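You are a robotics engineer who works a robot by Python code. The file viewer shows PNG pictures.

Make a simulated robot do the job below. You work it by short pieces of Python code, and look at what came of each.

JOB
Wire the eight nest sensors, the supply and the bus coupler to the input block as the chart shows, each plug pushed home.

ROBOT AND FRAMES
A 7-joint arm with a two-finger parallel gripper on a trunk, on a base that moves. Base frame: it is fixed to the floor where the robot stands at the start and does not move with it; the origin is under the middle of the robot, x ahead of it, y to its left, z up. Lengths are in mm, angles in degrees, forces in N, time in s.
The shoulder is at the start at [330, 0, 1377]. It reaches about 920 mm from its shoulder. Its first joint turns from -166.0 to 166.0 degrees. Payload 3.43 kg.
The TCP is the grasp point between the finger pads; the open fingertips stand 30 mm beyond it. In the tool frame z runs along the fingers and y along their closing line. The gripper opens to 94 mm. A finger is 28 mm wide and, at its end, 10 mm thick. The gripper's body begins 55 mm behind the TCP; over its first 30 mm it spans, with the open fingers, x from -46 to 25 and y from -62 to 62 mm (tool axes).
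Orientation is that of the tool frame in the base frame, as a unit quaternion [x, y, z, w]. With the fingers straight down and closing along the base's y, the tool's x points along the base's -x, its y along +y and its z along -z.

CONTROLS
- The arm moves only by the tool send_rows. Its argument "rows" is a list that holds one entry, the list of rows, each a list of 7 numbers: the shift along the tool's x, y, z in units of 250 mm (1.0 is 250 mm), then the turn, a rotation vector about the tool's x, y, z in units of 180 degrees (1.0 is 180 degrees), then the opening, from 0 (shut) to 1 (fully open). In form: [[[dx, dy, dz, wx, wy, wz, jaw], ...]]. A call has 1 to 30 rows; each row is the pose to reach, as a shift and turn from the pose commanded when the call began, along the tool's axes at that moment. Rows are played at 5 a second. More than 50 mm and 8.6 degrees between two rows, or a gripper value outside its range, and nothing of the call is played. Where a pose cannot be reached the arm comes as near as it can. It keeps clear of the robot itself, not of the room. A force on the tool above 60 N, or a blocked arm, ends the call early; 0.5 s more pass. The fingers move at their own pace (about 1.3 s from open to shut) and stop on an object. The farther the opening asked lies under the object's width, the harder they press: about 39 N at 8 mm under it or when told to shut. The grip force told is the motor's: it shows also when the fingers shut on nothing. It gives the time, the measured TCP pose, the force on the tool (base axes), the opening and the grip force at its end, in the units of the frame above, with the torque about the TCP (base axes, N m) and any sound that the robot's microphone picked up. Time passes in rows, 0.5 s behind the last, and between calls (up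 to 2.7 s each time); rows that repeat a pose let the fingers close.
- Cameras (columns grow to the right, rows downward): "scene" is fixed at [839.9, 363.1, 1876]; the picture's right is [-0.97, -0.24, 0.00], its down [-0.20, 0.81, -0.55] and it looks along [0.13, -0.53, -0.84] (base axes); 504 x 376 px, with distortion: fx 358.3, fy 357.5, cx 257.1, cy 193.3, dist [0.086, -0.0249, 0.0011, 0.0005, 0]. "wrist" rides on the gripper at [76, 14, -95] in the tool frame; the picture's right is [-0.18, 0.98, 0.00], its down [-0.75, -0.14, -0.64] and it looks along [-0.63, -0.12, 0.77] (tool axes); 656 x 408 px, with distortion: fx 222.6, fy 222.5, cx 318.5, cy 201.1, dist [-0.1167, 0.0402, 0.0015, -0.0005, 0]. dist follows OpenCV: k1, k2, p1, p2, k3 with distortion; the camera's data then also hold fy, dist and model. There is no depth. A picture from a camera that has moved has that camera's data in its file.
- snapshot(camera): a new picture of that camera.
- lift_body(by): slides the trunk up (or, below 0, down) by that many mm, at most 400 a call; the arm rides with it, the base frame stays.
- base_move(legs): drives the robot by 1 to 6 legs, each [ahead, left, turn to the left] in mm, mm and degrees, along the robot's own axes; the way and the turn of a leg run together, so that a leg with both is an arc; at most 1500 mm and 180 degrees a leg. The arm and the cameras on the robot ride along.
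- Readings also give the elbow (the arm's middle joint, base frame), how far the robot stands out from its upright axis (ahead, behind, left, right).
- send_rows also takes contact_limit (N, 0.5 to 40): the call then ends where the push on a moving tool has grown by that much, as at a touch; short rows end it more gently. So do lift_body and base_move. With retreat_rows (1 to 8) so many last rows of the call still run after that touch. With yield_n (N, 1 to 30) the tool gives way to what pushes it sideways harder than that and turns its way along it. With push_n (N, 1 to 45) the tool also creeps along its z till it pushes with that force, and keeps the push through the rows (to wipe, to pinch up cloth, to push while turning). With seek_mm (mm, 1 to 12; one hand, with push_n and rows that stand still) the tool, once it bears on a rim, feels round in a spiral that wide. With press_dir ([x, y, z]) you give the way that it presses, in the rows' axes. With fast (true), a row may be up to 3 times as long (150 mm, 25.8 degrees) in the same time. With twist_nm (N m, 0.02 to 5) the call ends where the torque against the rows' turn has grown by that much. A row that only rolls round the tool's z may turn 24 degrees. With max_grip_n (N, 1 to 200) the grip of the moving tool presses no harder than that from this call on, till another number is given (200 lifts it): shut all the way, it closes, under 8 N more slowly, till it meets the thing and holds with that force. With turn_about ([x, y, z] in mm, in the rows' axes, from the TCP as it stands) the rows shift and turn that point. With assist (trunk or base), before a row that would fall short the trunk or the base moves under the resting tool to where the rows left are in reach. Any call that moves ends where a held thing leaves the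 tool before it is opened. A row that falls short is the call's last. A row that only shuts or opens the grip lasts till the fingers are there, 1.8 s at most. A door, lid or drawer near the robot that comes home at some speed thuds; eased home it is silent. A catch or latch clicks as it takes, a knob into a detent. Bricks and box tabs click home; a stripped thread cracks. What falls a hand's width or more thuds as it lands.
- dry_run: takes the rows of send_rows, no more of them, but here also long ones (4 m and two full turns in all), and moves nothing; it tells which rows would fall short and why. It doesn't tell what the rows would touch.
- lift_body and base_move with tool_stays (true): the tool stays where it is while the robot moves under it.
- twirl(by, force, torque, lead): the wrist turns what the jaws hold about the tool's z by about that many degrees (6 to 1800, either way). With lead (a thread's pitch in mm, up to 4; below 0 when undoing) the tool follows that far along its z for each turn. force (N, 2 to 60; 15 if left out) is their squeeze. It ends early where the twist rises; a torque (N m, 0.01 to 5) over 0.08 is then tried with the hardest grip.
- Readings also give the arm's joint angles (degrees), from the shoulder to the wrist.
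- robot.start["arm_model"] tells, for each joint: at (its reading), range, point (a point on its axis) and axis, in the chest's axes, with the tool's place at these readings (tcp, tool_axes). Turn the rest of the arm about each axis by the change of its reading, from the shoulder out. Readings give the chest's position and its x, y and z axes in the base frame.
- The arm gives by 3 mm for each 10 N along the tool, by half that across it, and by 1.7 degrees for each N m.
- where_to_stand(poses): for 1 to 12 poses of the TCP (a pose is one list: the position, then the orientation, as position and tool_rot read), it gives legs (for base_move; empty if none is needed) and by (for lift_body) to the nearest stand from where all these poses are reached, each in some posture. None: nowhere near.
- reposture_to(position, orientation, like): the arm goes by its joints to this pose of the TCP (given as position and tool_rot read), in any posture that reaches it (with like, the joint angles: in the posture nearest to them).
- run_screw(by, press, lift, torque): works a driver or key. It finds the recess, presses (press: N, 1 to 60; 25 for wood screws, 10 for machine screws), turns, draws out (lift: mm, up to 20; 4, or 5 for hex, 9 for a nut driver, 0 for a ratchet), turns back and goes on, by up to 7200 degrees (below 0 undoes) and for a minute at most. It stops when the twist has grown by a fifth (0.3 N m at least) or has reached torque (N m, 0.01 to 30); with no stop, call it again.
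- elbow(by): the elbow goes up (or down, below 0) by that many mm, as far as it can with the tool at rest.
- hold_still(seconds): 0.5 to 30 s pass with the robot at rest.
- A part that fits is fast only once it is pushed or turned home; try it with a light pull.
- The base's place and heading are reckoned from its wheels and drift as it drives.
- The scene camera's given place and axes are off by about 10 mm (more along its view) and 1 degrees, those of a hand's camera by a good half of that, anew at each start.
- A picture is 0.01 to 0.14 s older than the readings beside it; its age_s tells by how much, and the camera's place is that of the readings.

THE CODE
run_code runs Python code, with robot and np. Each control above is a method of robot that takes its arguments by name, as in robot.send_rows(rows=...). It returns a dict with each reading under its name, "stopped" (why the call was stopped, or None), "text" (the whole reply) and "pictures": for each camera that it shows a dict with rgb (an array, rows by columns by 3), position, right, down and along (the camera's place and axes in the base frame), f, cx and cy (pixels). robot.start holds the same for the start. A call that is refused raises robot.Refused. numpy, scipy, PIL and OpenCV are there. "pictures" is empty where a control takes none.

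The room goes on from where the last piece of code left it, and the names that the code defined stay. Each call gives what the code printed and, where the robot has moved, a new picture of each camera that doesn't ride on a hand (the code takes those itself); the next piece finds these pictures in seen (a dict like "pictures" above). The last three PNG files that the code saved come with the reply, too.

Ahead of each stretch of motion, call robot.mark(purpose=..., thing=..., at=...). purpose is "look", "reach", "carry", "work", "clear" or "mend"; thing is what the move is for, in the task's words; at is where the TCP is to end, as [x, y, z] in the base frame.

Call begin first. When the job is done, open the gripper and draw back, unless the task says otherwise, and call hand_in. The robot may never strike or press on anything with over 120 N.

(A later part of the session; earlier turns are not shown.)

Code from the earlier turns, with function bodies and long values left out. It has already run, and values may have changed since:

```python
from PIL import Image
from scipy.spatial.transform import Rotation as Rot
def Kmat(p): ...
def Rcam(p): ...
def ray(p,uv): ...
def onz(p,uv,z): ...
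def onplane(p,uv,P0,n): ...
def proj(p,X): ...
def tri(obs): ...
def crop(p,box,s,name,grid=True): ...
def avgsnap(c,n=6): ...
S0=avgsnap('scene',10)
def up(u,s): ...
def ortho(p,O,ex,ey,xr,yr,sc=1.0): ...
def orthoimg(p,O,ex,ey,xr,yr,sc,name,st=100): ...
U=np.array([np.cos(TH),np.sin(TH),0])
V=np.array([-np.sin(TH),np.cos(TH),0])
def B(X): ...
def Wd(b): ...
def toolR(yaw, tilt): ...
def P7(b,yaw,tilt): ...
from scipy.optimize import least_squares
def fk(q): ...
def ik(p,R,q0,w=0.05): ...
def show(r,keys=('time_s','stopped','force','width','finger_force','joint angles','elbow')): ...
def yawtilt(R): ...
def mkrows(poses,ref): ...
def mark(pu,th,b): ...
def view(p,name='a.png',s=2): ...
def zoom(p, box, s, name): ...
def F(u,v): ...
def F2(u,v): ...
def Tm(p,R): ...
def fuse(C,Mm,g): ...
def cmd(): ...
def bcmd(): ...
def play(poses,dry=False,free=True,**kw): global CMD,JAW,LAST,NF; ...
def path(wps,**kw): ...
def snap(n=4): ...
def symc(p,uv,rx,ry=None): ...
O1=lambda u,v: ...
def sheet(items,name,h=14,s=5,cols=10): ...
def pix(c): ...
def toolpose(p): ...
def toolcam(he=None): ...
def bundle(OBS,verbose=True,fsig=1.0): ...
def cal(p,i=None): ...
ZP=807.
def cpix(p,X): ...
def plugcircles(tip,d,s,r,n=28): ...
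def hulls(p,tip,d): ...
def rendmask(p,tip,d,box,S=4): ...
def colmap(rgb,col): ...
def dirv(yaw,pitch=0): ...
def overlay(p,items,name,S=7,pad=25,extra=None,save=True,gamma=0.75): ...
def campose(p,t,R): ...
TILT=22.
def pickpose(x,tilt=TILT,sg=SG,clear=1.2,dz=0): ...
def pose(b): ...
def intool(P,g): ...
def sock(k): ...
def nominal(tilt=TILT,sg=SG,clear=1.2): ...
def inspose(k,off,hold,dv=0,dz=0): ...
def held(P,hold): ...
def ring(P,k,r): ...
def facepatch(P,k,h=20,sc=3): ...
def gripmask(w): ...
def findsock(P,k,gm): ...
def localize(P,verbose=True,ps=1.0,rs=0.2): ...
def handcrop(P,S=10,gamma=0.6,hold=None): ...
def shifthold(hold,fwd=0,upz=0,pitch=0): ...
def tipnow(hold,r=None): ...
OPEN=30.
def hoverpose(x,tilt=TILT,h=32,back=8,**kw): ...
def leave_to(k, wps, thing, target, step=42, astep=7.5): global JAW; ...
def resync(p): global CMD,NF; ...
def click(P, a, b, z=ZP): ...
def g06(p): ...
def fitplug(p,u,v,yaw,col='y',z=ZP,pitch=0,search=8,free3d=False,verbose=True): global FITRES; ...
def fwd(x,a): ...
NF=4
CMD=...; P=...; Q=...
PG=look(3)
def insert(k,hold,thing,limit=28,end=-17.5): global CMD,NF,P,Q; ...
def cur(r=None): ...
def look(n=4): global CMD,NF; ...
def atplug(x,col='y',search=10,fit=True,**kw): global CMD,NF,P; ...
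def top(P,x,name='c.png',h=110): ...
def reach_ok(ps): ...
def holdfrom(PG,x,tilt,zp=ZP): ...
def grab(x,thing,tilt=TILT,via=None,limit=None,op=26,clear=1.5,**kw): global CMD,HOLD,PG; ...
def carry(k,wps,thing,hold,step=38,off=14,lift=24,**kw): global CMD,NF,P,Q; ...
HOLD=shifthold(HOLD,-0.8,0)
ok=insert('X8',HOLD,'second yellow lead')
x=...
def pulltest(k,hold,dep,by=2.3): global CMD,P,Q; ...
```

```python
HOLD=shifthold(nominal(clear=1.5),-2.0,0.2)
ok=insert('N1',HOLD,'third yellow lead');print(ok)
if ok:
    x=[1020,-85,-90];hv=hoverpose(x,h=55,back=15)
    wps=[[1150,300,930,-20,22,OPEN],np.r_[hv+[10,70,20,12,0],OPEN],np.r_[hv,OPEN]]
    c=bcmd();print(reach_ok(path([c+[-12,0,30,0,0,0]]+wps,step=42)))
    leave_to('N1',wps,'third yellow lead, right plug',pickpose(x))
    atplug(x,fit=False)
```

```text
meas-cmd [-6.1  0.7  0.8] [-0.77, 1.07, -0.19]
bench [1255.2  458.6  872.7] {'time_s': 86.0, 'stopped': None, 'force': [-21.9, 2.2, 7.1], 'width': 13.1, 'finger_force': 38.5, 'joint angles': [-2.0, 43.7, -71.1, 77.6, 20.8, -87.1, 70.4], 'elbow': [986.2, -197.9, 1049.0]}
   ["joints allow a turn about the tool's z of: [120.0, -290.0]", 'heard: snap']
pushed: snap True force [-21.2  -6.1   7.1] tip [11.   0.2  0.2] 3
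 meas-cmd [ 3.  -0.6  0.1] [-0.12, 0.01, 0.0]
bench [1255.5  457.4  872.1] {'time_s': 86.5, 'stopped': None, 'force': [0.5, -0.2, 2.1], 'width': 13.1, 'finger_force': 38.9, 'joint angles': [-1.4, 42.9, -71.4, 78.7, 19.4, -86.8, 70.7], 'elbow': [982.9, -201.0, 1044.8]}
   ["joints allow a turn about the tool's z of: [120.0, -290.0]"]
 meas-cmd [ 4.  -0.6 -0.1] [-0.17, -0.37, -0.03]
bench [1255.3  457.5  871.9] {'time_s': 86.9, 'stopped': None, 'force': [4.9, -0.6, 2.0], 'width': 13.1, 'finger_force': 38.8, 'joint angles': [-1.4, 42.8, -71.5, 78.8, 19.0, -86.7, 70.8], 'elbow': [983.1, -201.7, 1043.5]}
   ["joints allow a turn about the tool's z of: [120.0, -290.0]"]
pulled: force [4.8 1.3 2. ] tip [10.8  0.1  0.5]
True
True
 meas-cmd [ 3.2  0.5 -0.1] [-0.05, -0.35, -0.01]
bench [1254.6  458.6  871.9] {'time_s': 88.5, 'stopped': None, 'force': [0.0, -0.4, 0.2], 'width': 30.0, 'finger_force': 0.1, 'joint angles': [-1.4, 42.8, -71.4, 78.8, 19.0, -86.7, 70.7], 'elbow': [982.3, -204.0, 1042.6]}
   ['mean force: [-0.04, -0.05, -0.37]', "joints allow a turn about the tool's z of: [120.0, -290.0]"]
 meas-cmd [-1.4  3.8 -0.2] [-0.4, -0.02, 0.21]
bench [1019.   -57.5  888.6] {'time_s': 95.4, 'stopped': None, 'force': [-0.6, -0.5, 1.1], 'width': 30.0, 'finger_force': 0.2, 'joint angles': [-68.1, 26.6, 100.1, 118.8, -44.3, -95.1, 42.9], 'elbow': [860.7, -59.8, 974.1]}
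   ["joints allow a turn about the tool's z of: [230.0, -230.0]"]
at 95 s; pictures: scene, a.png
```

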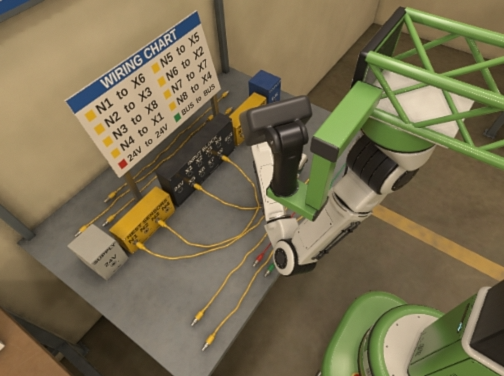

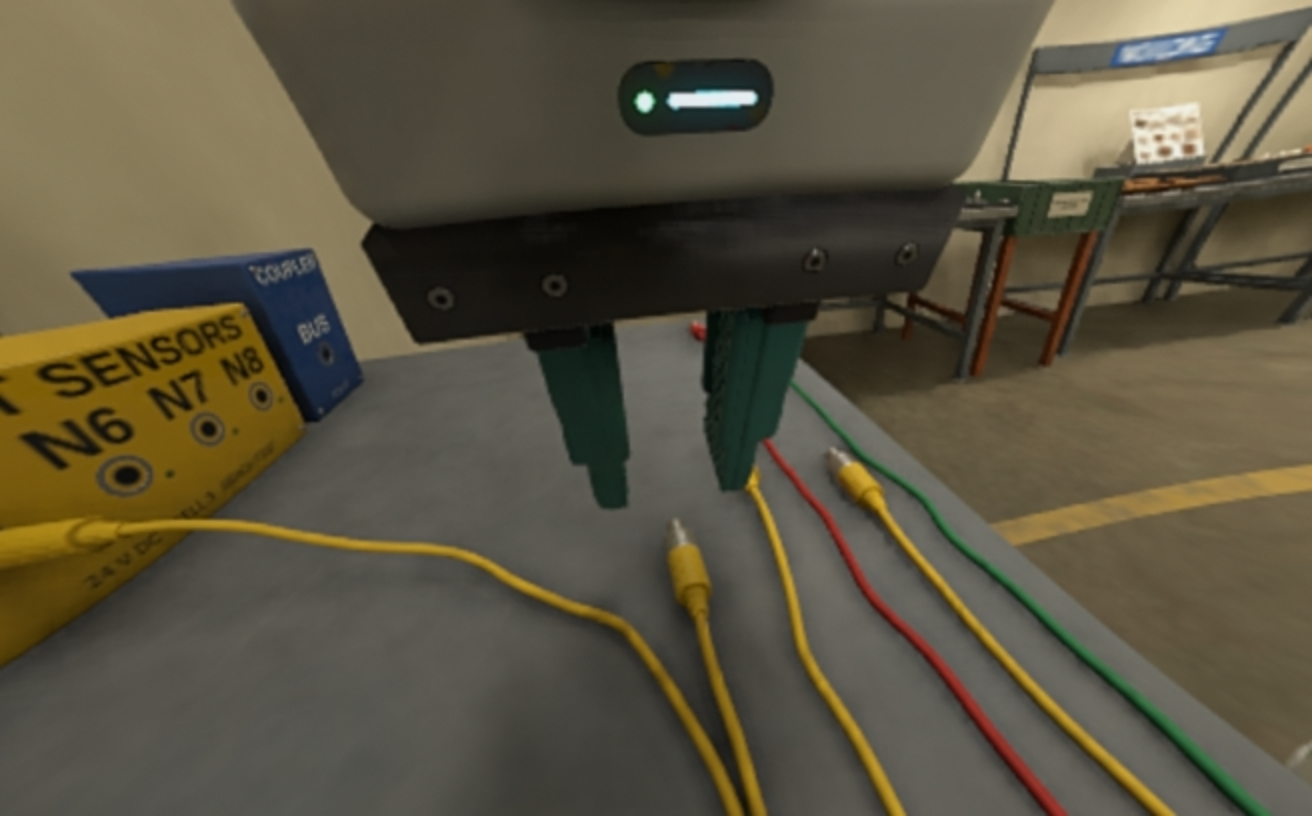

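```python
x0=click(P,(689,567),(678,530));x,g=fitplug(P,*x0,search=4);overlay(P,[g],'b.png',pad=30,S=6);top(P,x)
```

```text
plug [1014.7  -67.1  -89.7] res 0.0267
at 95 s; pictures: b.png, c.png
```

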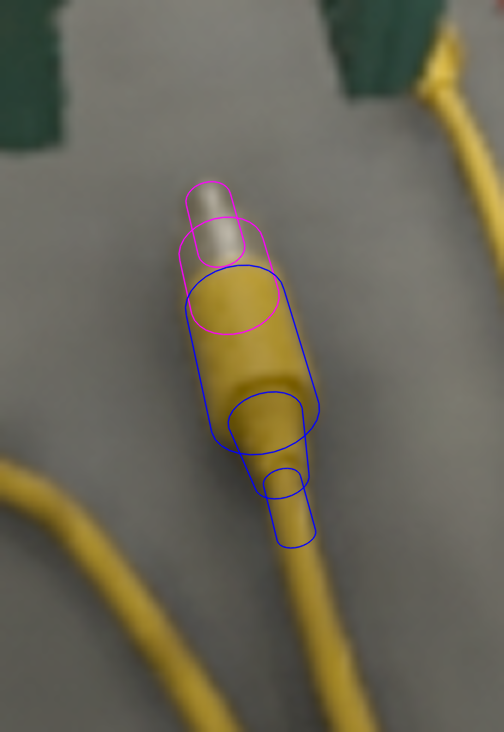

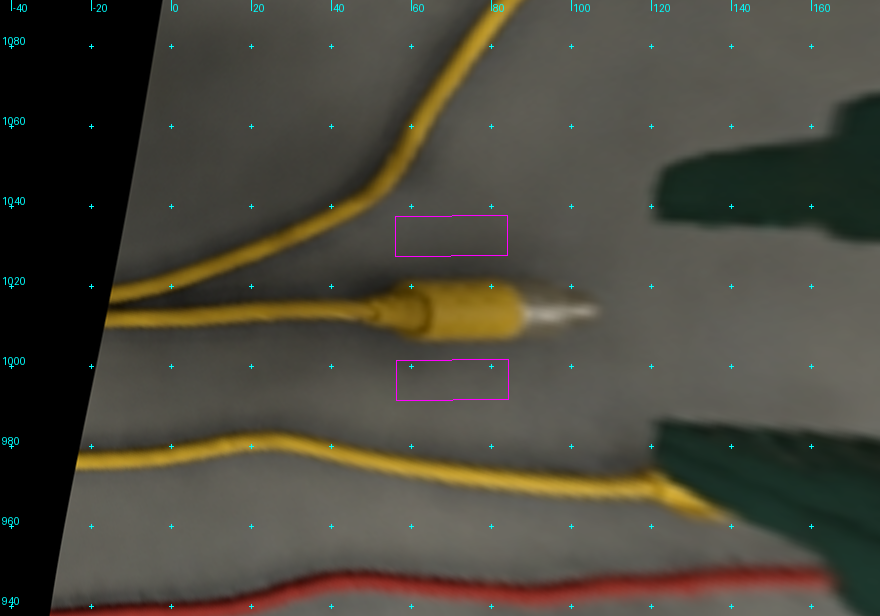

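```python
if grab(fwd(x,0.8),'third yellow lead, right plug'):
    carry('X6',[[1060,0,900,-58,22,0],[1150,112,895,-14,22,0]],'third yellow lead',HOLD)
```

```text
meas-cmd [1.9 1.3 0.5] [0.2, 0.39, -0.34]
bench [1016.9  -58.   834.6] {'time_s': 97.5, 'stopped': None, 'force': [-0.8, -0.1, 0.2], 'width': 13.6, 'finger_force': 39.4, 'joint angles': [-72.4, 27.2, 108.2, 112.3, -42.4, -86.8, 45.8], 'elbow': [855.2, -46.8, 972.9]}
   ["joints allow a turn about the tool's z of: [220.0, -240.0]"]
hold vs nominal: fwd 0.6 up -0.5 tilt 21.9
 meas-cmd [ 0.8 -1.5  1.3] [-0.03, -0.21, 0.25]
bench [1228.9  130.3  873.6] {'time_s': 101.0, 'stopped': None, 'force': [-0.1, 0.5, 1.0], 'width': 13.3, 'finger_force': 39.2, 'joint angles': [-55.1, 24.0, 61.9, 102.1, -17.9, -90.7, -12.1], 'elbow': [882.7, -81.5, 976.0]}
   ["joints allow a turn about the tool's z of: [260.0, -170.0]"]
N4(0.9,-0.2|0.03) I24(0.8,-0.1|0.04) IBUS(0.7,-0.3|0.07)
 pose fix [0.09, -0.65, 0.17, -0.04, -0.01, -0.04] rms px 0.04
tip-socket [-13.5  -1.7   1.6] force [-0.3  0.4  1. ]
at 101 s; pictures: scene, a.png, b.png
```

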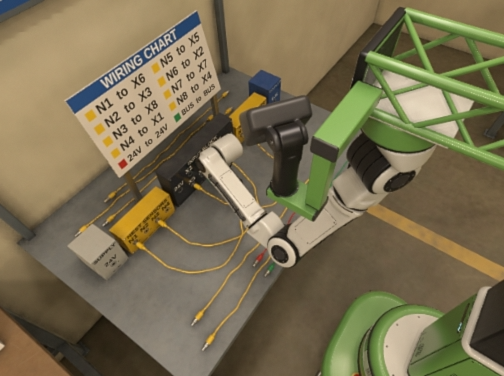

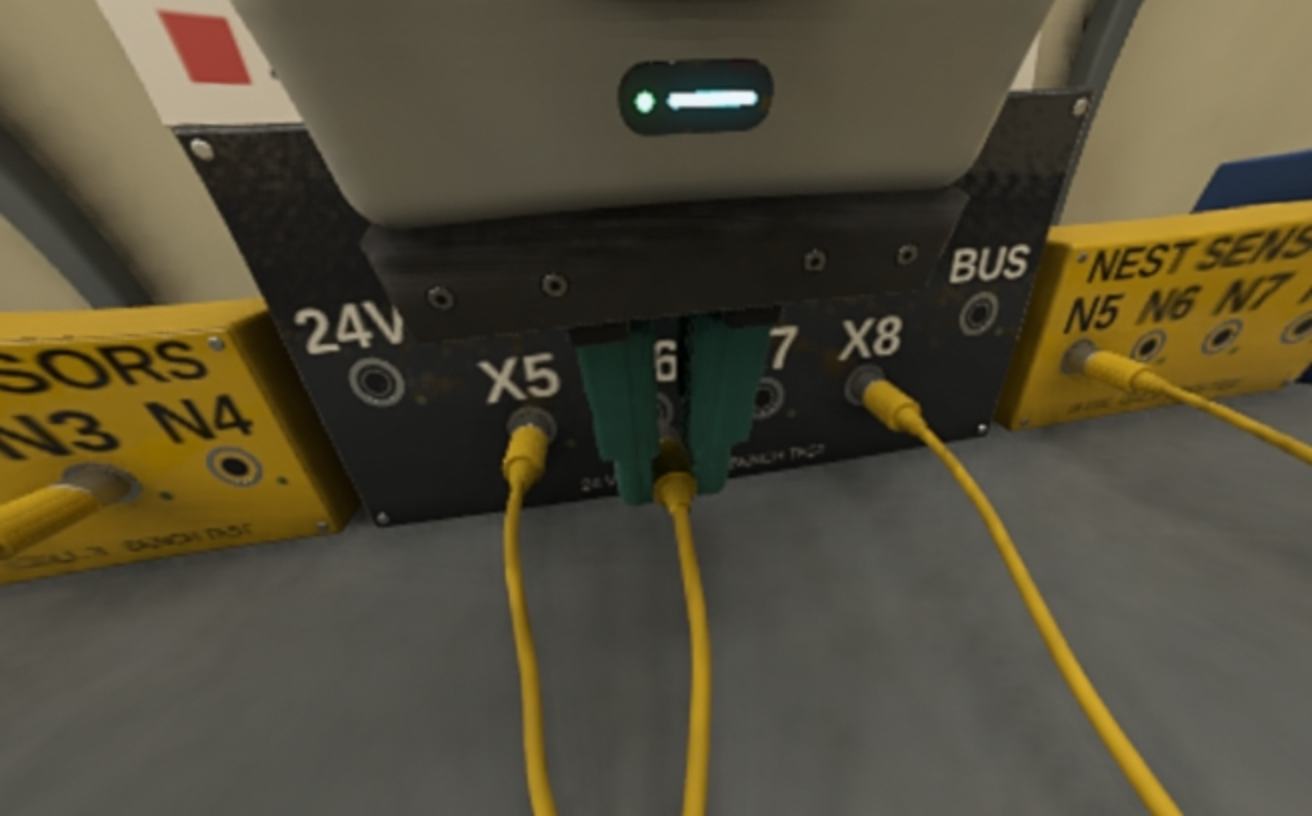

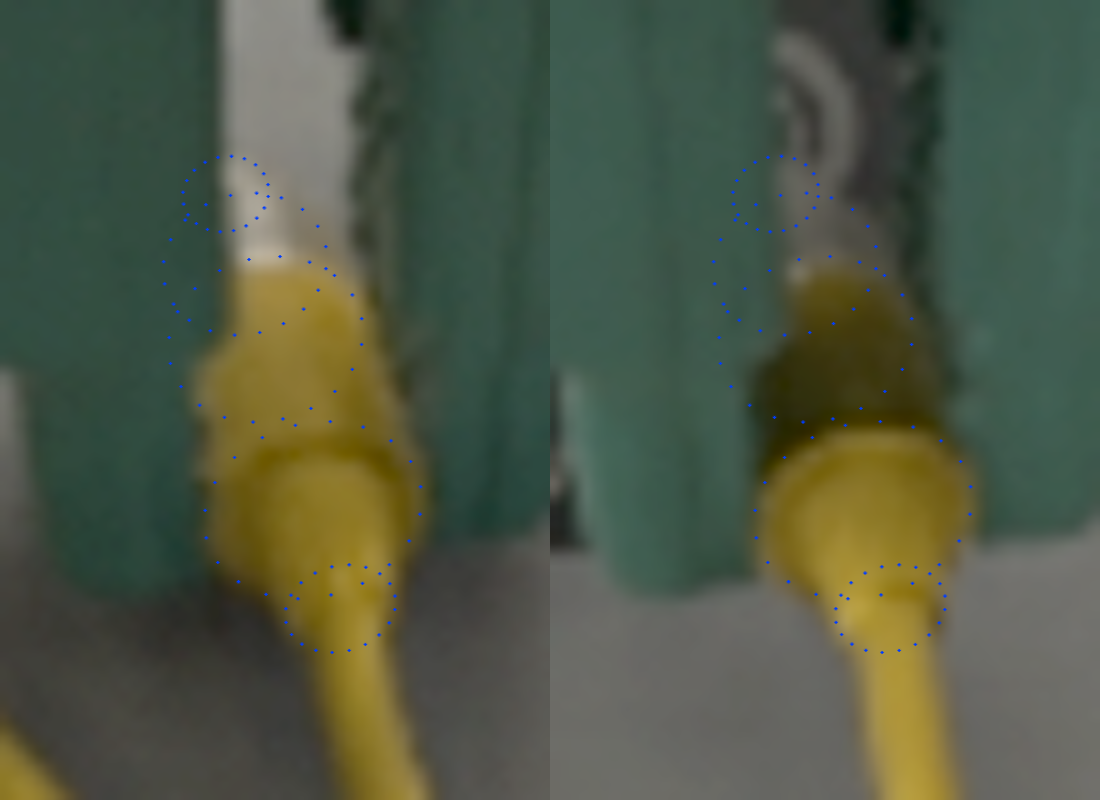

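```python
HOLD=shifthold(nominal(clear=1.5),-0.9,-0.3)
ok=insert('X6',HOLD,'third yellow lead');print(ok)
if ok:
    x=[968,-137,-90];hv=hoverpose(x,h=38)
    wps=[[1120,20,930,-35,22,OPEN],np.r_[hv+[20,45,22,10,0],OPEN],np.r_[hv,OPEN]]
    c=bcmd()
    if reach_ok(path([c+[-12,0,30,0,0,0]]+wps,step=42)):
        leave_to('X6',wps,'fourth yellow lead, right plug',pickpose(x))
        x=atplug(x,search=12);top(P,x)
```

```text
meas-cmd [-4.8  0.7  0.1] [0.08, 0.87, -0.05]
bench [1256.3  132.6  872.5] {'time_s': 103.0, 'stopped': None, 'force': [-14.0, 7.3, 2.0], 'width': 13.3, 'finger_force': 38.7, 'joint angles': [-48.8, 28.7, 58.3, 95.2, -20.5, -88.7, -13.3], 'elbow': [914.3, -86.2, 990.7]}
   ["joints allow a turn about the tool's z of: [250.0, -180.0]", 'heard: snap']
pushed: snap True force [-15.7   1.6   2. ] tip [12.   0.2 -0.5] 4
 meas-cmd [2.3 0.5 1. ] [0.06, -0.1, -0.21]
bench [1255.7  132.6  873. ] {'time_s': 103.5, 'stopped': None, 'force': [4.4, -0.6, 0.0], 'width': 13.3, 'finger_force': 38.9, 'joint angles': [-49.8, 27.7, 58.7, 96.2, -19.8, -88.0, -12.8], 'elbow': [909.8, -88.1, 987.2]}
   ["joints allow a turn about the tool's z of: [250.0, -180.0]"]
pulled: force [4.3 1.1 0. ] tip [12.   0.1 -0.4]
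True
 meas-cmd [1.7 1.1 0.1] [0.06, -0.1, -0.21]
bench [1255.   133.2  872.1] {'time_s': 104.6, 'stopped': None, 'force': [-0.2, 0.1, 0.2], 'width': 29.9, 'finger_force': 0.1, 'joint angles': [-49.7, 27.9, 58.6, 96.1, -19.9, -88.0, -12.8], 'elbow': [912.5, -85.5, 990.3]}
   ['mean force: [0.24, -0.06, -0.77]', "joints allow a turn about the tool's z of: [250.0, -180.0]"]
 meas-cmd [1.9 1.  0.5] [0.1, -0.0, -0.18]
bench [ 970.3 -119.4  872.3] {'time_s': 108.1, 'stopped': None, 'force': [-0.1, -0.1, -0.6], 'width': 29.9, 'finger_force': 0.1, 'joint angles': [-65.0, 22.6, 108.2, 120.4, -36.1, -93.5, 34.7], 'elbow': [845.5, -80.4, 963.7]}
   ["joints allow a turn about the tool's z of: [250.0, -220.0]"]

plug [ 970.9 -135.7  -90.3] res 0.0287
at 108 s; pictures: scene, a.png, b.png, c.png
```

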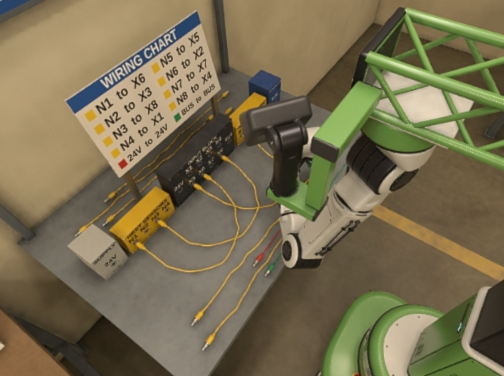

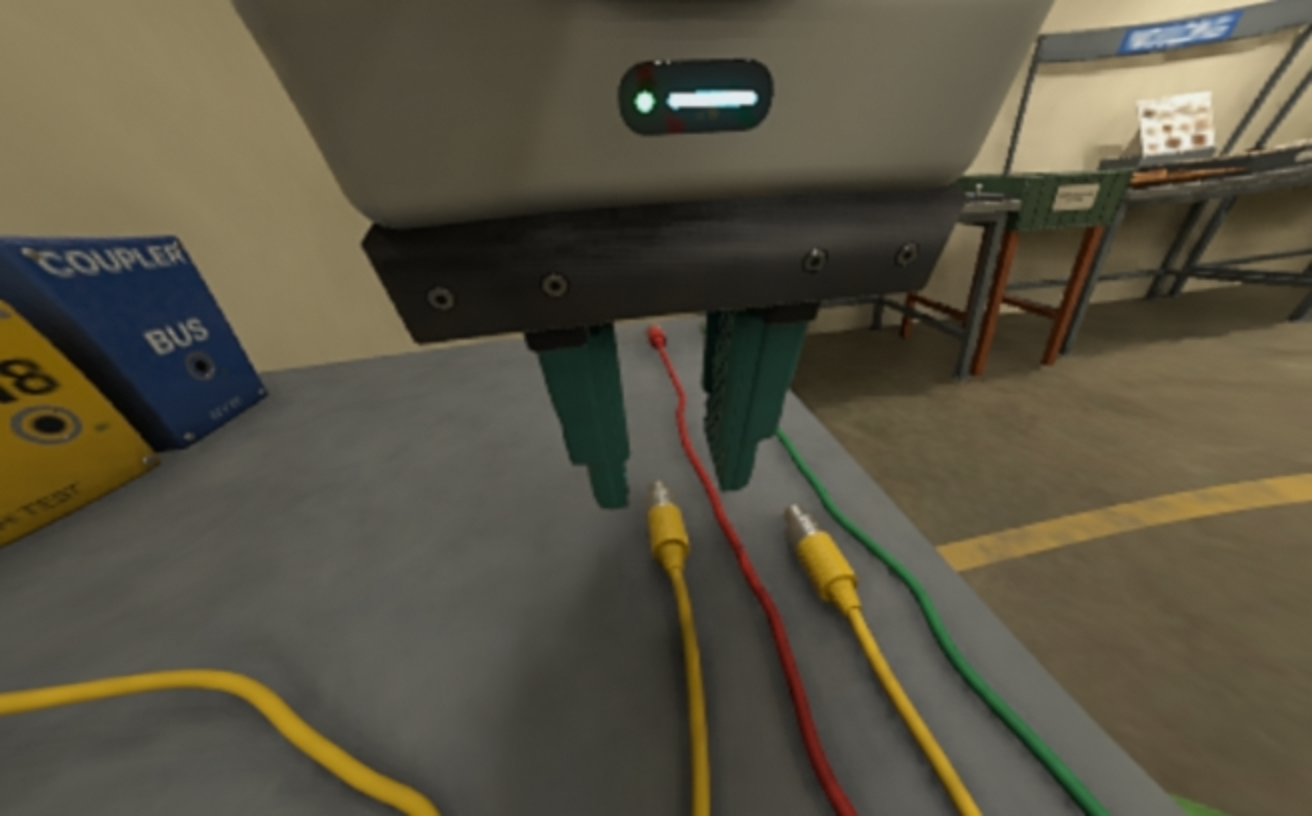

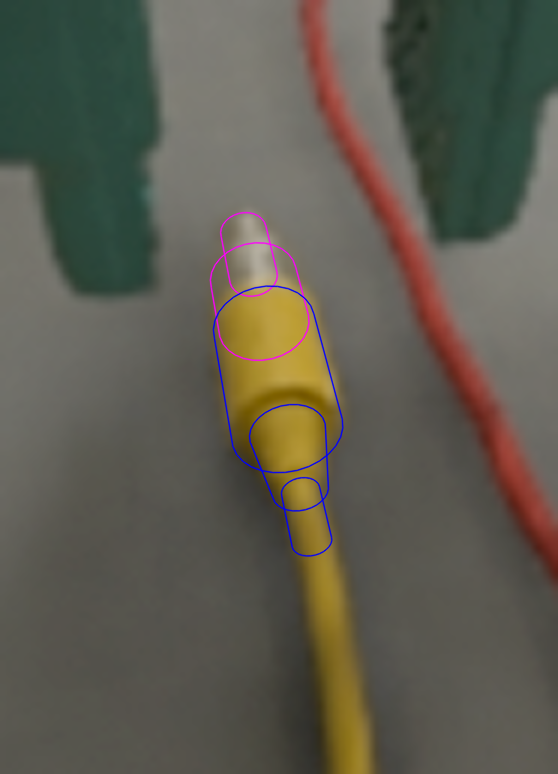

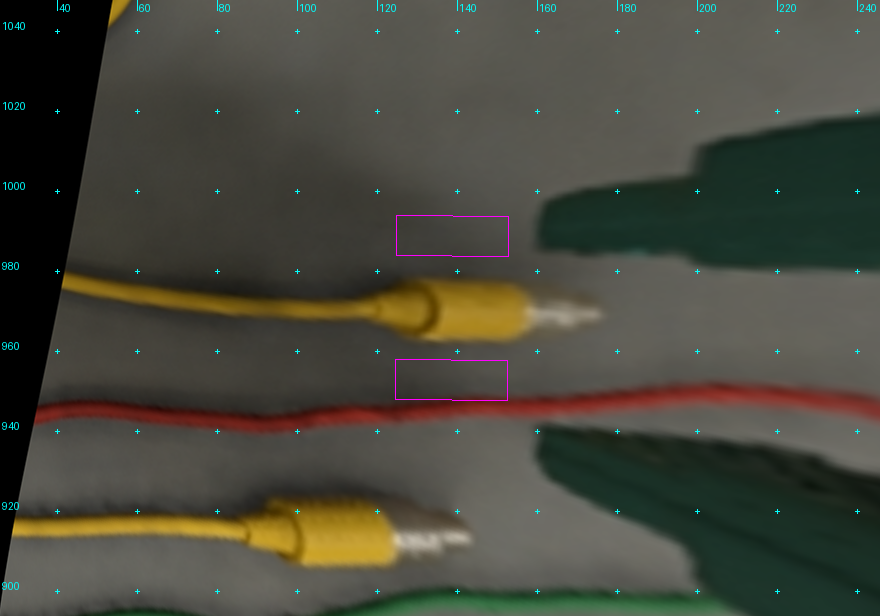

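```python
if grab(fwd(x,0.0),'fourth yellow lead, right plug',op=22.5):
    carry('N7',[[1090,-190,885,-42,22,0]],'fourth yellow lead',HOLD)
```

```text
meas-cmd [-2.3  0.1 -1.1] [0.07, 0.07, -0.37]
bench [ 969.1 -127.   833. ] {'time_s': 109.9, 'stopped': None, 'force': [0.4, -0.9, 0.2], 'width': 13.5, 'finger_force': 39.0, 'joint angles': [-64.8, 23.3, 111.6, 114.5, -35.3, -86.6, 35.8], 'elbow': [850.2, -80.0, 962.8]}
   ["joints allow a turn about the tool's z of: [250.0, -220.0]"]
hold vs nominal: fwd -0.2 up 0.5 tilt 21.9
 meas-cmd [ 0.3 -2.1 -1.2] [-0.08, 0.41, -0.08]
bench [1230.1 -200.3  870.1] {'time_s': 113.4, 'stopped': None, 'force': [-0.5, -0.4, 0.1], 'width': 13.5, 'finger_force': 39.0, 'joint angles': [-100.9, -45.6, 100.1, 87.9, 43.8, -74.1, 3.1], 'elbow': [718.4, -418.9, 1053.4]}
   ["joints allow a turn about the tool's z of: [190.0, -190.0]"]
IBUS(0.7,-0.3|0.04) N6(0.3,-0.6|0.02) CBUS(0.1,-0.4|0.05)
 pose fix [0.32, -0.22, 0.29, -0.03, -0.01, -0.05] rms px 0.05
tip-socket [-13.9  -1.9  -1.7] force [-0.3 -0.6  0.1]
at 114 s; pictures: scene, a.png, b.png
```

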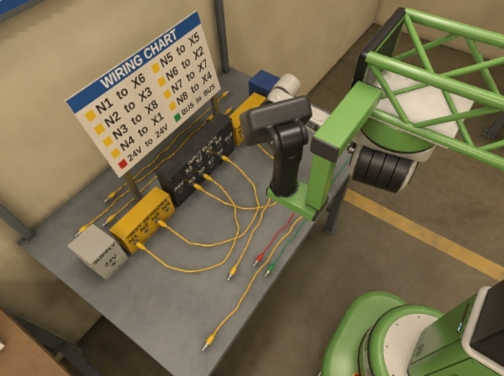

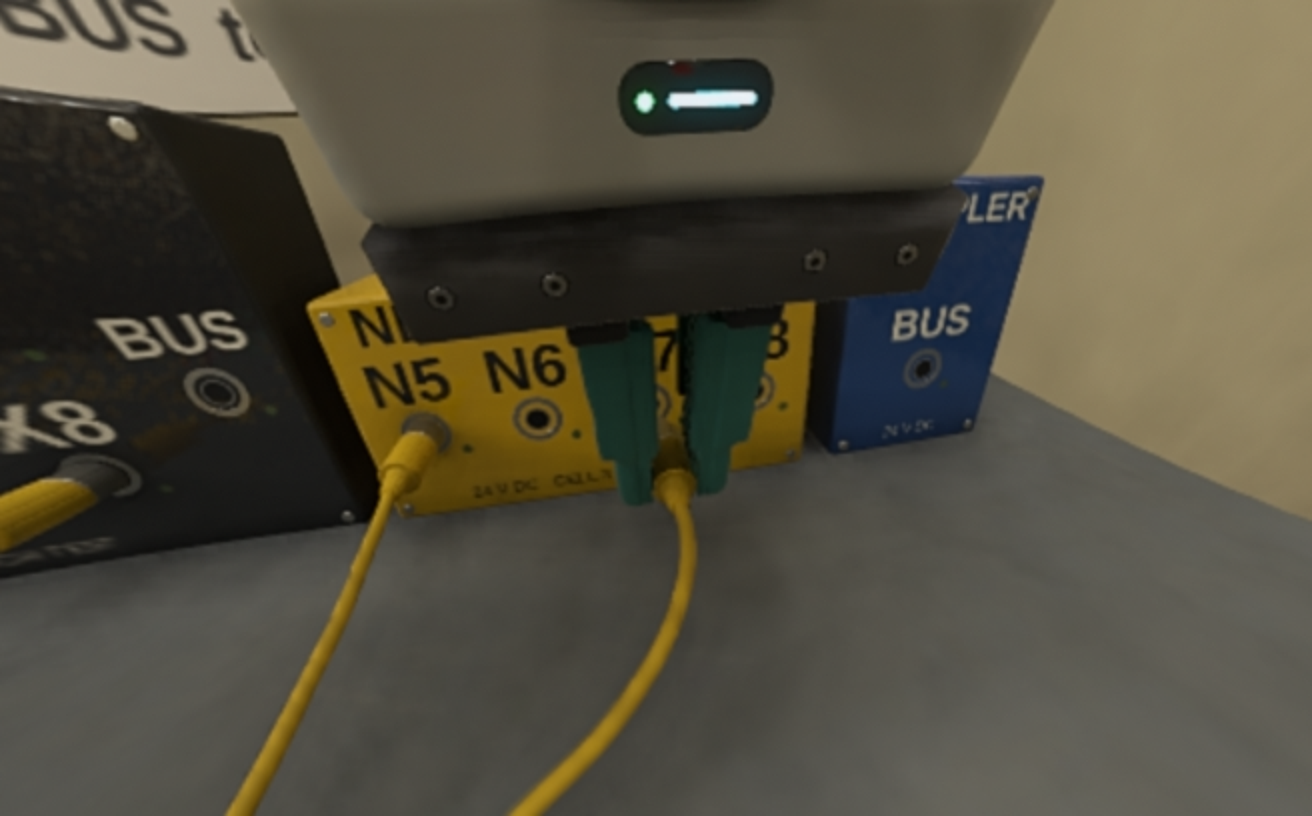

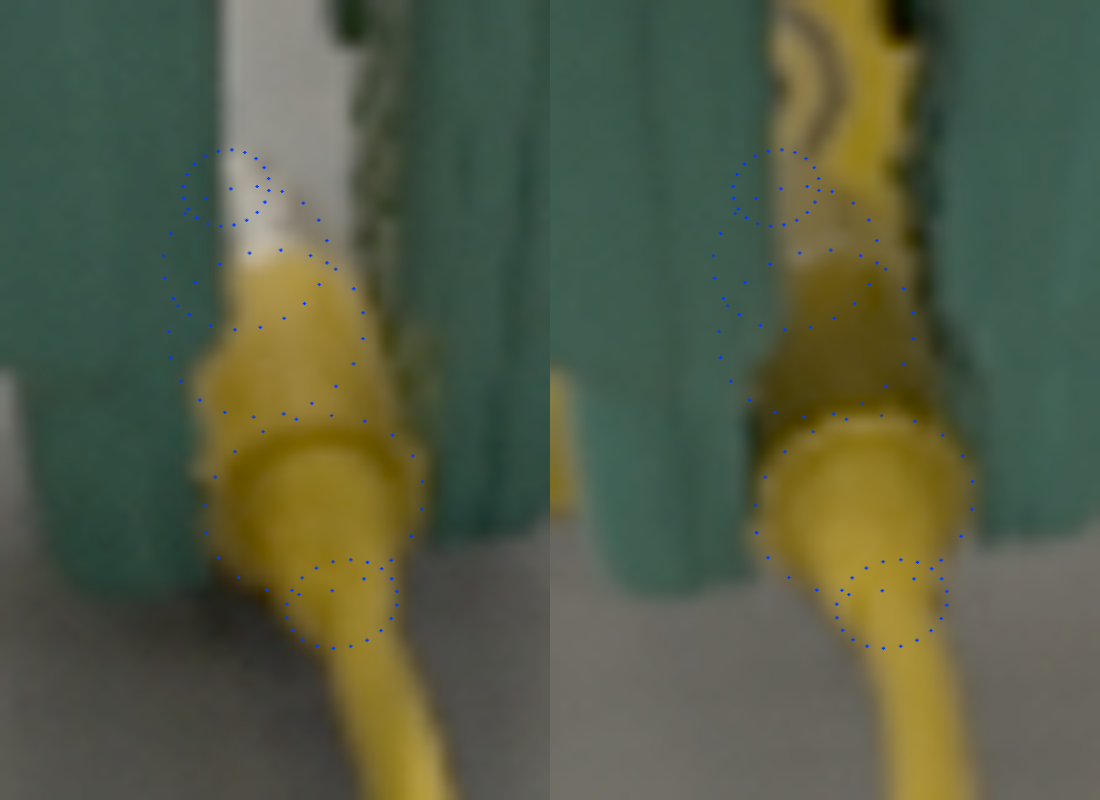

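```python
HOLD=shifthold(HOLD,-0.4,0)
ok=insert('N7',HOLD,'fourth yellow lead');print(ok)
cor=[([1099.4,289.5,807],up((645,717),3)),([1038.3,250.3,807],up((712,719),3)),([1156,-353,807],up((908,352),3)),([970.9,-135.7,807],up((945,513),3)),
(sock('N1'),(134.5,241.3)),(sock('S24'),(112.5,263)),(sock('N4'),(166.3,209)),(sock('N2'),(145.8,230.3)),(sock('N3'),(156.5,219.3)),(sock('CBUS'),(273.8,99.5)),(sock('X1'),(189,172.8)),(sock('I24'),(179.3,189)),(sock('N8'),(261.8,112.5)),(sock('N5'),(240.5,133.5)),(sock('X4'),(218,144)),(sock('IBUS'),(228.5,140.3))]
Xc=Wd(np.array([c[0] for c in cor],float));uc=np.array([c[1] for c in cor],float)
def scam(p,x):
    R=Rcam(S0)@Rot.from_rotvec(np.radians(x[3:])).as_matrix();q=dict(p);q.update(position=S0['position']+x[:3],right=R[0],down=R[1],along=R[2]);return q
s=least_squares(lambda x:np.r_[(proj(scam(S0,x),Xc)-uc).ravel()/.5,x[:3]/20,x[3:]/1.5],np.zeros(6));SX=s.x;print(SX,np.abs(s.fun[:-6]).max()*.5)
def scene(name='c.png',box=((-680,470),(840,1560)),sc=1.1):
    S=scam(avgsnap('scene',5),SX);orthoimg(S,[0,0,ZP],-V,U,box[0],box[1],sc,name,50);return S
S=scene()
orthoimg(scam(S0,SX),[0,0,ZP],-V,U,(-680,470),(840,1620),1.2,'a.png',50);
```

```text
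meas-cmd [-5.2 -0.4 -0.5] [-0.32, 0.59, -0.24]
bench [1256.5 -198.5  870.8] {'time_s': 115.9, 'stopped': None, 'force': [-10.7, 4.3, -0.7], 'width': 13.5, 'finger_force': 38.4, 'joint angles': [-106.1, -48.0, 101.4, 82.9, 45.1, -72.1, 4.3], 'elbow': [738.5, -433.6, 1067.5]}
   ["joints allow a turn about the tool's z of: [180.0, -190.0]", 'heard: snap']
pushed: snap True force [-11.5   0.   -0.7] tip [12.3  0.4 -0.3] 3
 meas-cmd [ 1.7 -0.4 -0.8] [-0.45, -0.51, -0.31]
bench [1255.9 -198.3  870.3] {'time_s': 116.5, 'stopped': None, 'force': [5.2, -7.8, -4.6], 'width': 13.5, 'finger_force': 39.3, 'joint angles': [-105.1, -47.4, 101.0, 83.9, 44.2, -71.4, 4.5], 'elbow': [734.4, -430.0, 1062.1]}
   ["joints allow a turn about the tool's z of: [180.0, -190.0]"]
pulled: force [ 7.7 -5.3 -4.6] tip [12.2  0.4 -0.1]
True
[ 17.8 -13.4  -6.8   0.4   0.6   0.1] 1.1480471695399501
at 117 s; pictures: scene, c.png, a.png
```

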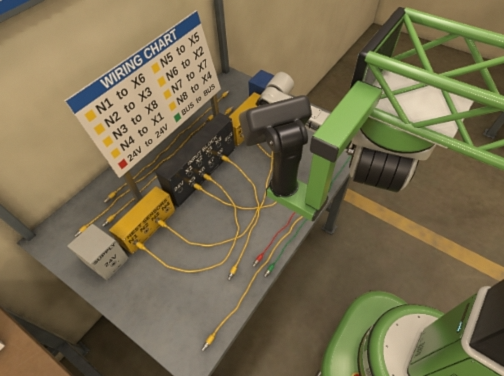

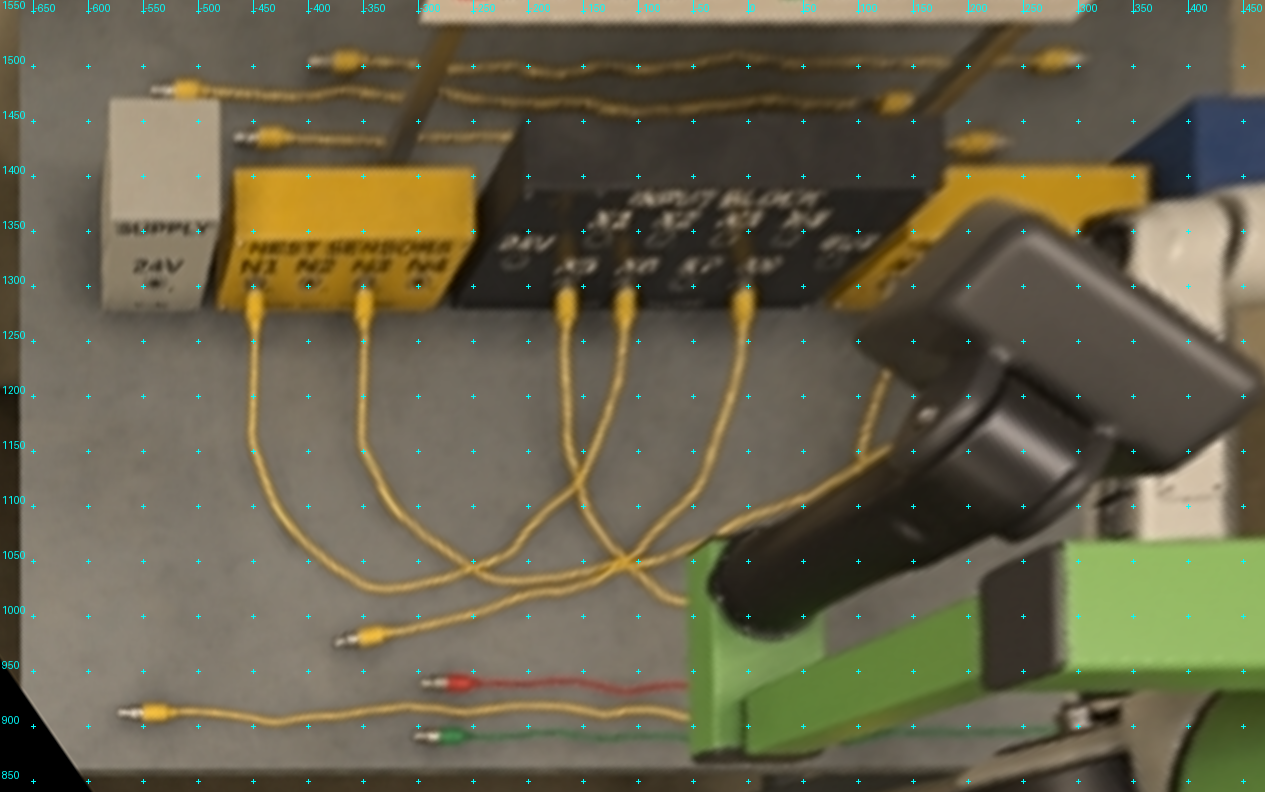

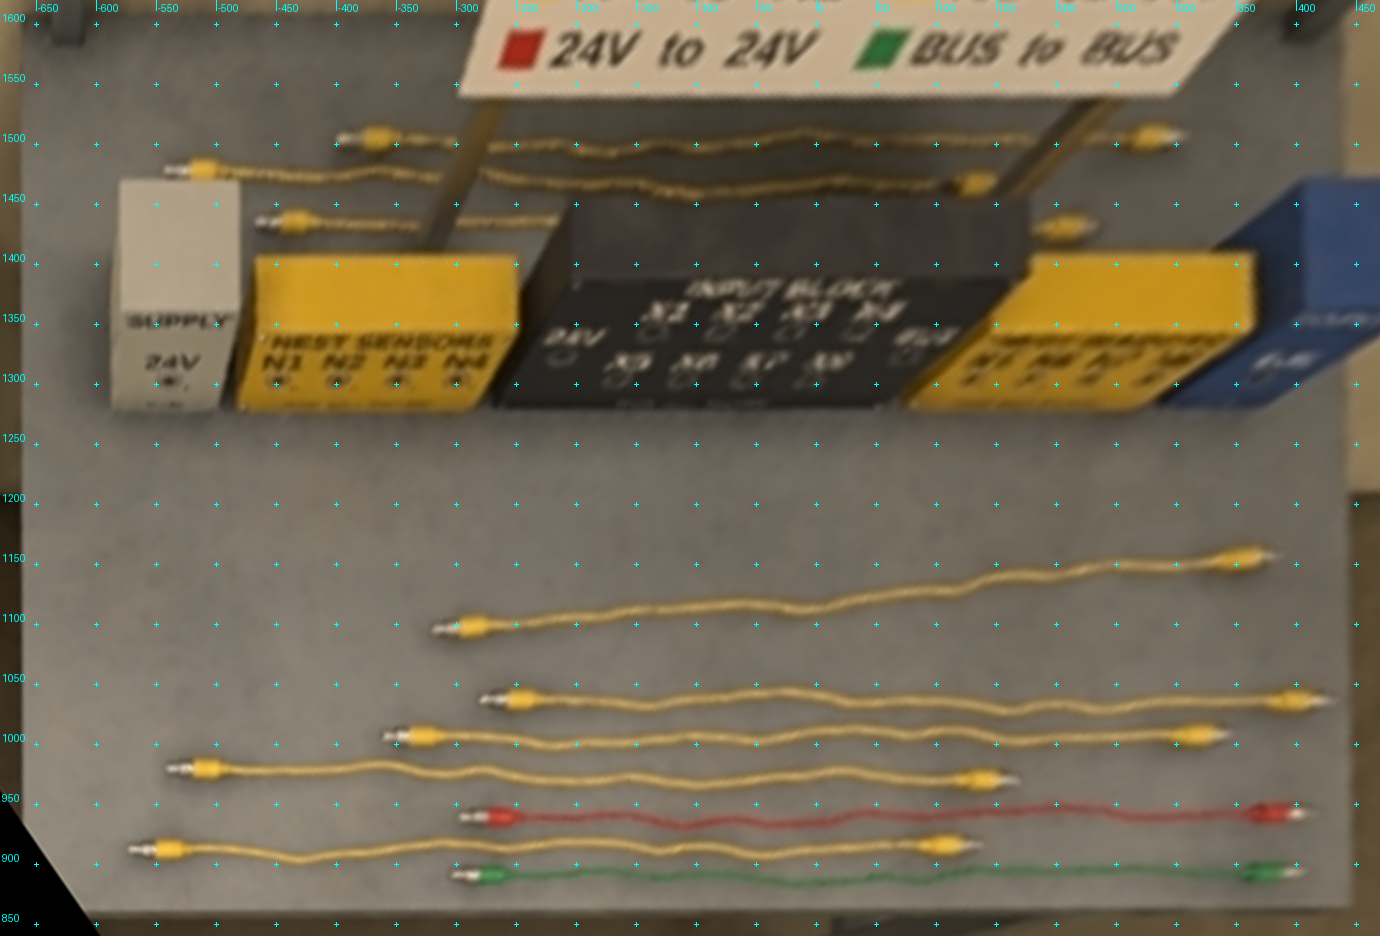

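```python
x=[982,342,100];hv=hoverpose(x,h=38)
wps=[[1130,0,935,28,22,OPEN],np.r_[hv+[25,-70,25,-14,0],OPEN],np.r_[hv,OPEN]]
c=bcmd()
if reach_ok(path([c+[-12,0,30,0,0,0]]+wps,step=42)):
    leave_to('N7',wps,'fourth yellow lead, left plug',pickpose(x))
    x=atplug(x,search=8);top(P,x)
```

```text
meas-cmd [ 0.6  0.8 -0.3] [-0.23, -0.58, -0.15]
bench [1254.8 -197.   870.8] {'time_s': 118.1, 'stopped': None, 'force': [0.4, -0.4, -0.1], 'width': 29.3, 'finger_force': 0.1, 'joint angles': [-105.1, -47.4, 101.0, 83.8, 44.5, -71.3, 4.2], 'elbow': [734.4, -430.0, 1062.1]}
   ['mean force: [0.1, -0.36, -1.08]', "joints allow a turn about the tool's z of: [180.0, -190.0]"]
 meas-cmd [-1.7  1.1 -0.3] [-0.1, -0.24, -0.25]
bench [983.3 329.5 871.5] {'time_s': 122.3, 'stopped': None, 'force': [-0.8, 0.0, -0.6], 'width': 29.3, 'finger_force': 0.1, 'joint angles': [-108.4, -31.1, 53.4, 134.5, 36.7, -92.9, -26.5], 'elbow': [747.8, -321.3, 980.8]}
   ["joints allow a turn about the tool's z of: [220.0, -170.0]"]

plug [982.1 345.7 100.1] res 0.0296
at 122 s; pictures: scene, a.png, b.png, c.png
```

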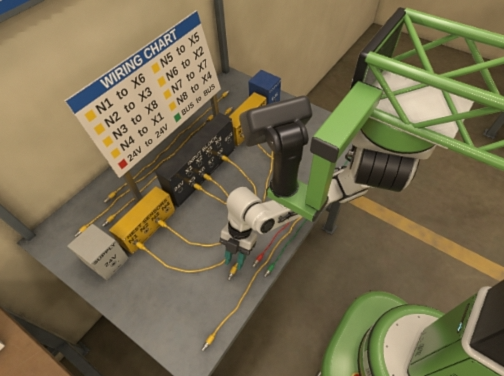

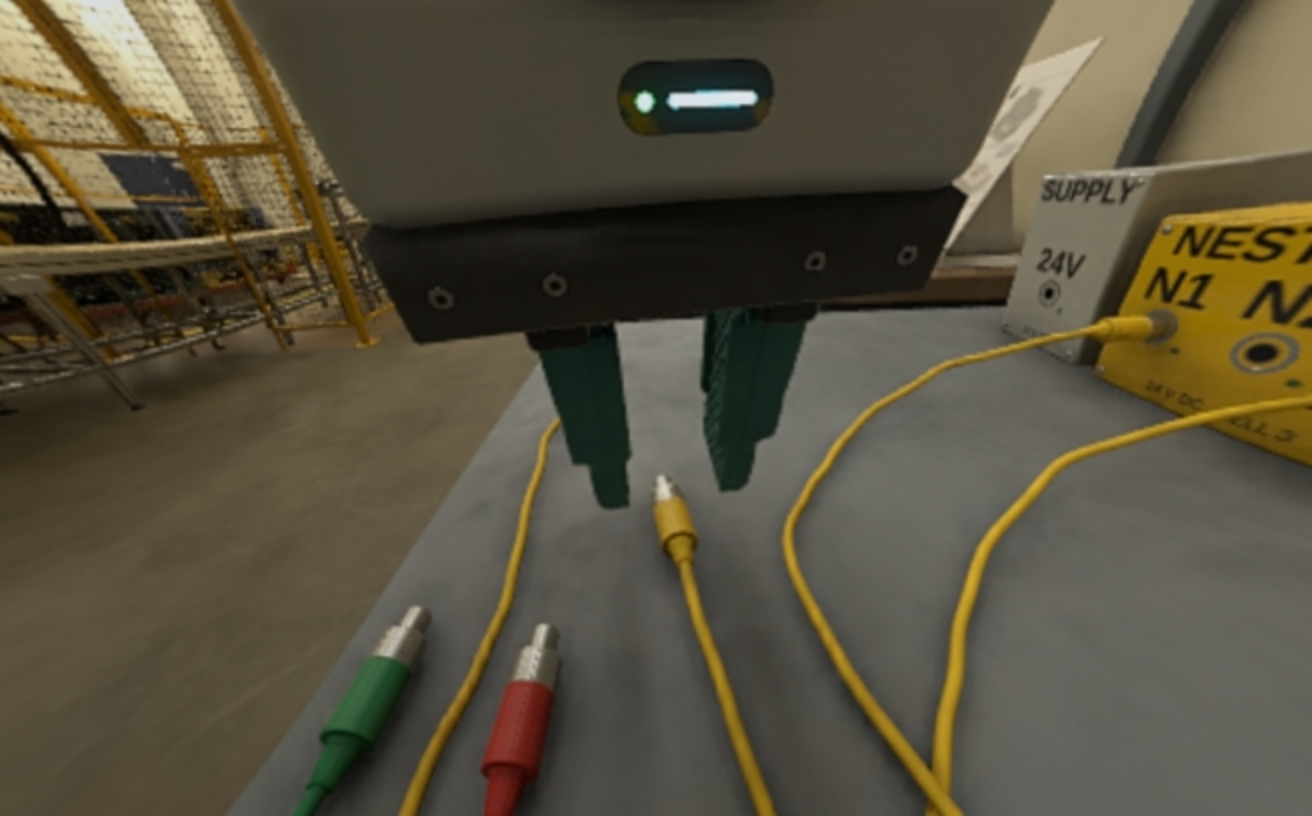

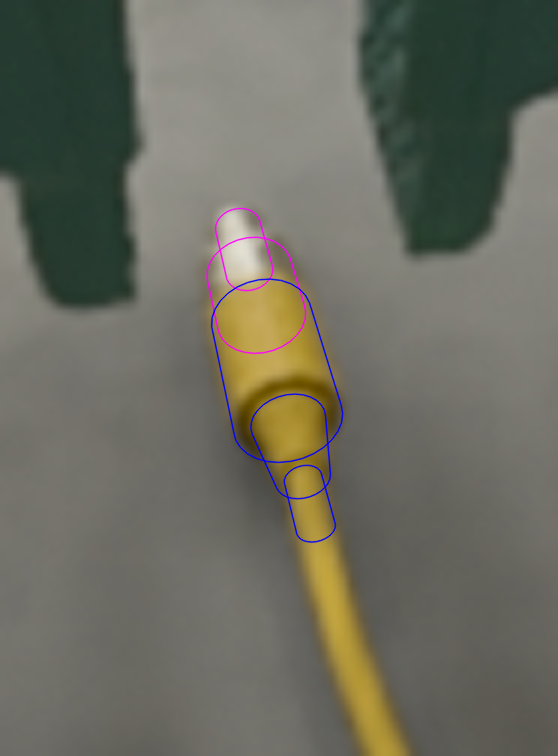

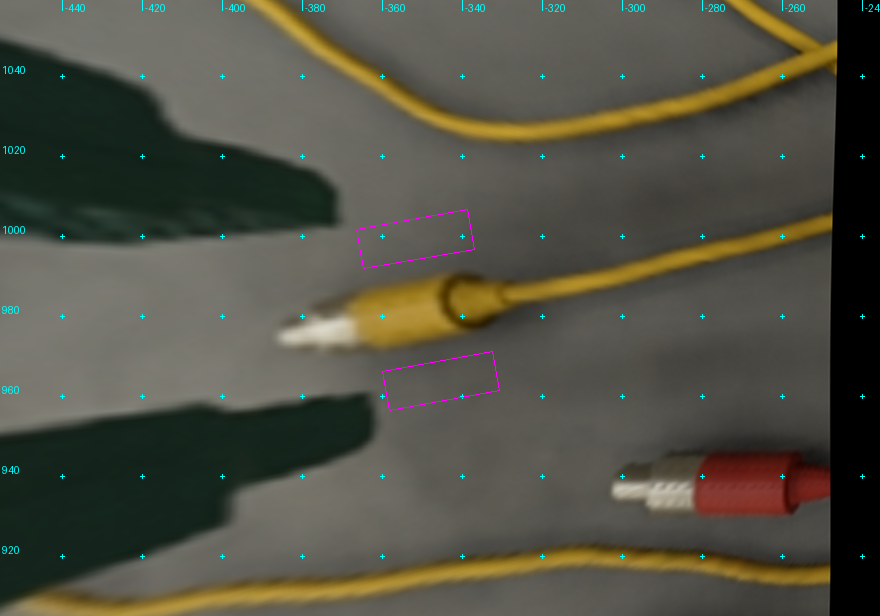

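```python
if grab(fwd(x,0.0),'fourth yellow lead, left plug'):
    carry('X7',[[1045,255,905,62,22,0],[1145,100,898,14,22,0]],'fourth yellow lead',HOLD)
```

```text
meas-cmd [ 1.1  0.6 -0.7] [0.24, 0.0, 0.13]
bench [984.9 340.6 833.4] {'time_s': 124.1, 'stopped': None, 'force': [0.4, -0.6, 0.8], 'width': 13.6, 'finger_force': 39.4, 'joint angles': [-108.6, -30.7, 50.5, 128.3, 35.1, -86.7, -28.6], 'elbow': [749.5, -319.9, 974.5]}
   ["joints allow a turn about the tool's z of: [220.0, -180.0]"]
hold vs nominal: fwd -0.6 up 0.3 tilt 22.2
 meas-cmd [ 0.5  0.7 -0.6] [-0.01, -0.03, 0.25]
bench [1229.8   80.5  870.8] {'time_s': 127.8, 'stopped': None, 'force': [0.2, 0.3, -0.2], 'width': 13.5, 'finger_force': 39.2, 'joint angles': [-113.5, -27.4, 93.2, 108.5, 17.9, -88.3, 28.5], 'elbow': [771.8, -319.9, 982.1]}
   ["joints allow a turn about the tool's z of: [160.0, -240.0]"]
N4(1.0,-0.3|0.04) I24(0.8,-0.2|0.06) N6(0.8,-1.3|0.05)
 pose fix [0.04, -0.75, 0.66, -0.12, -0.02, -0.01] rms px 0.09
tip-socket [-13.6  -0.7   0.1] force [ 0.1  0.4 -0.2]
at 128 s; pictures: scene, a.png, b.png
```

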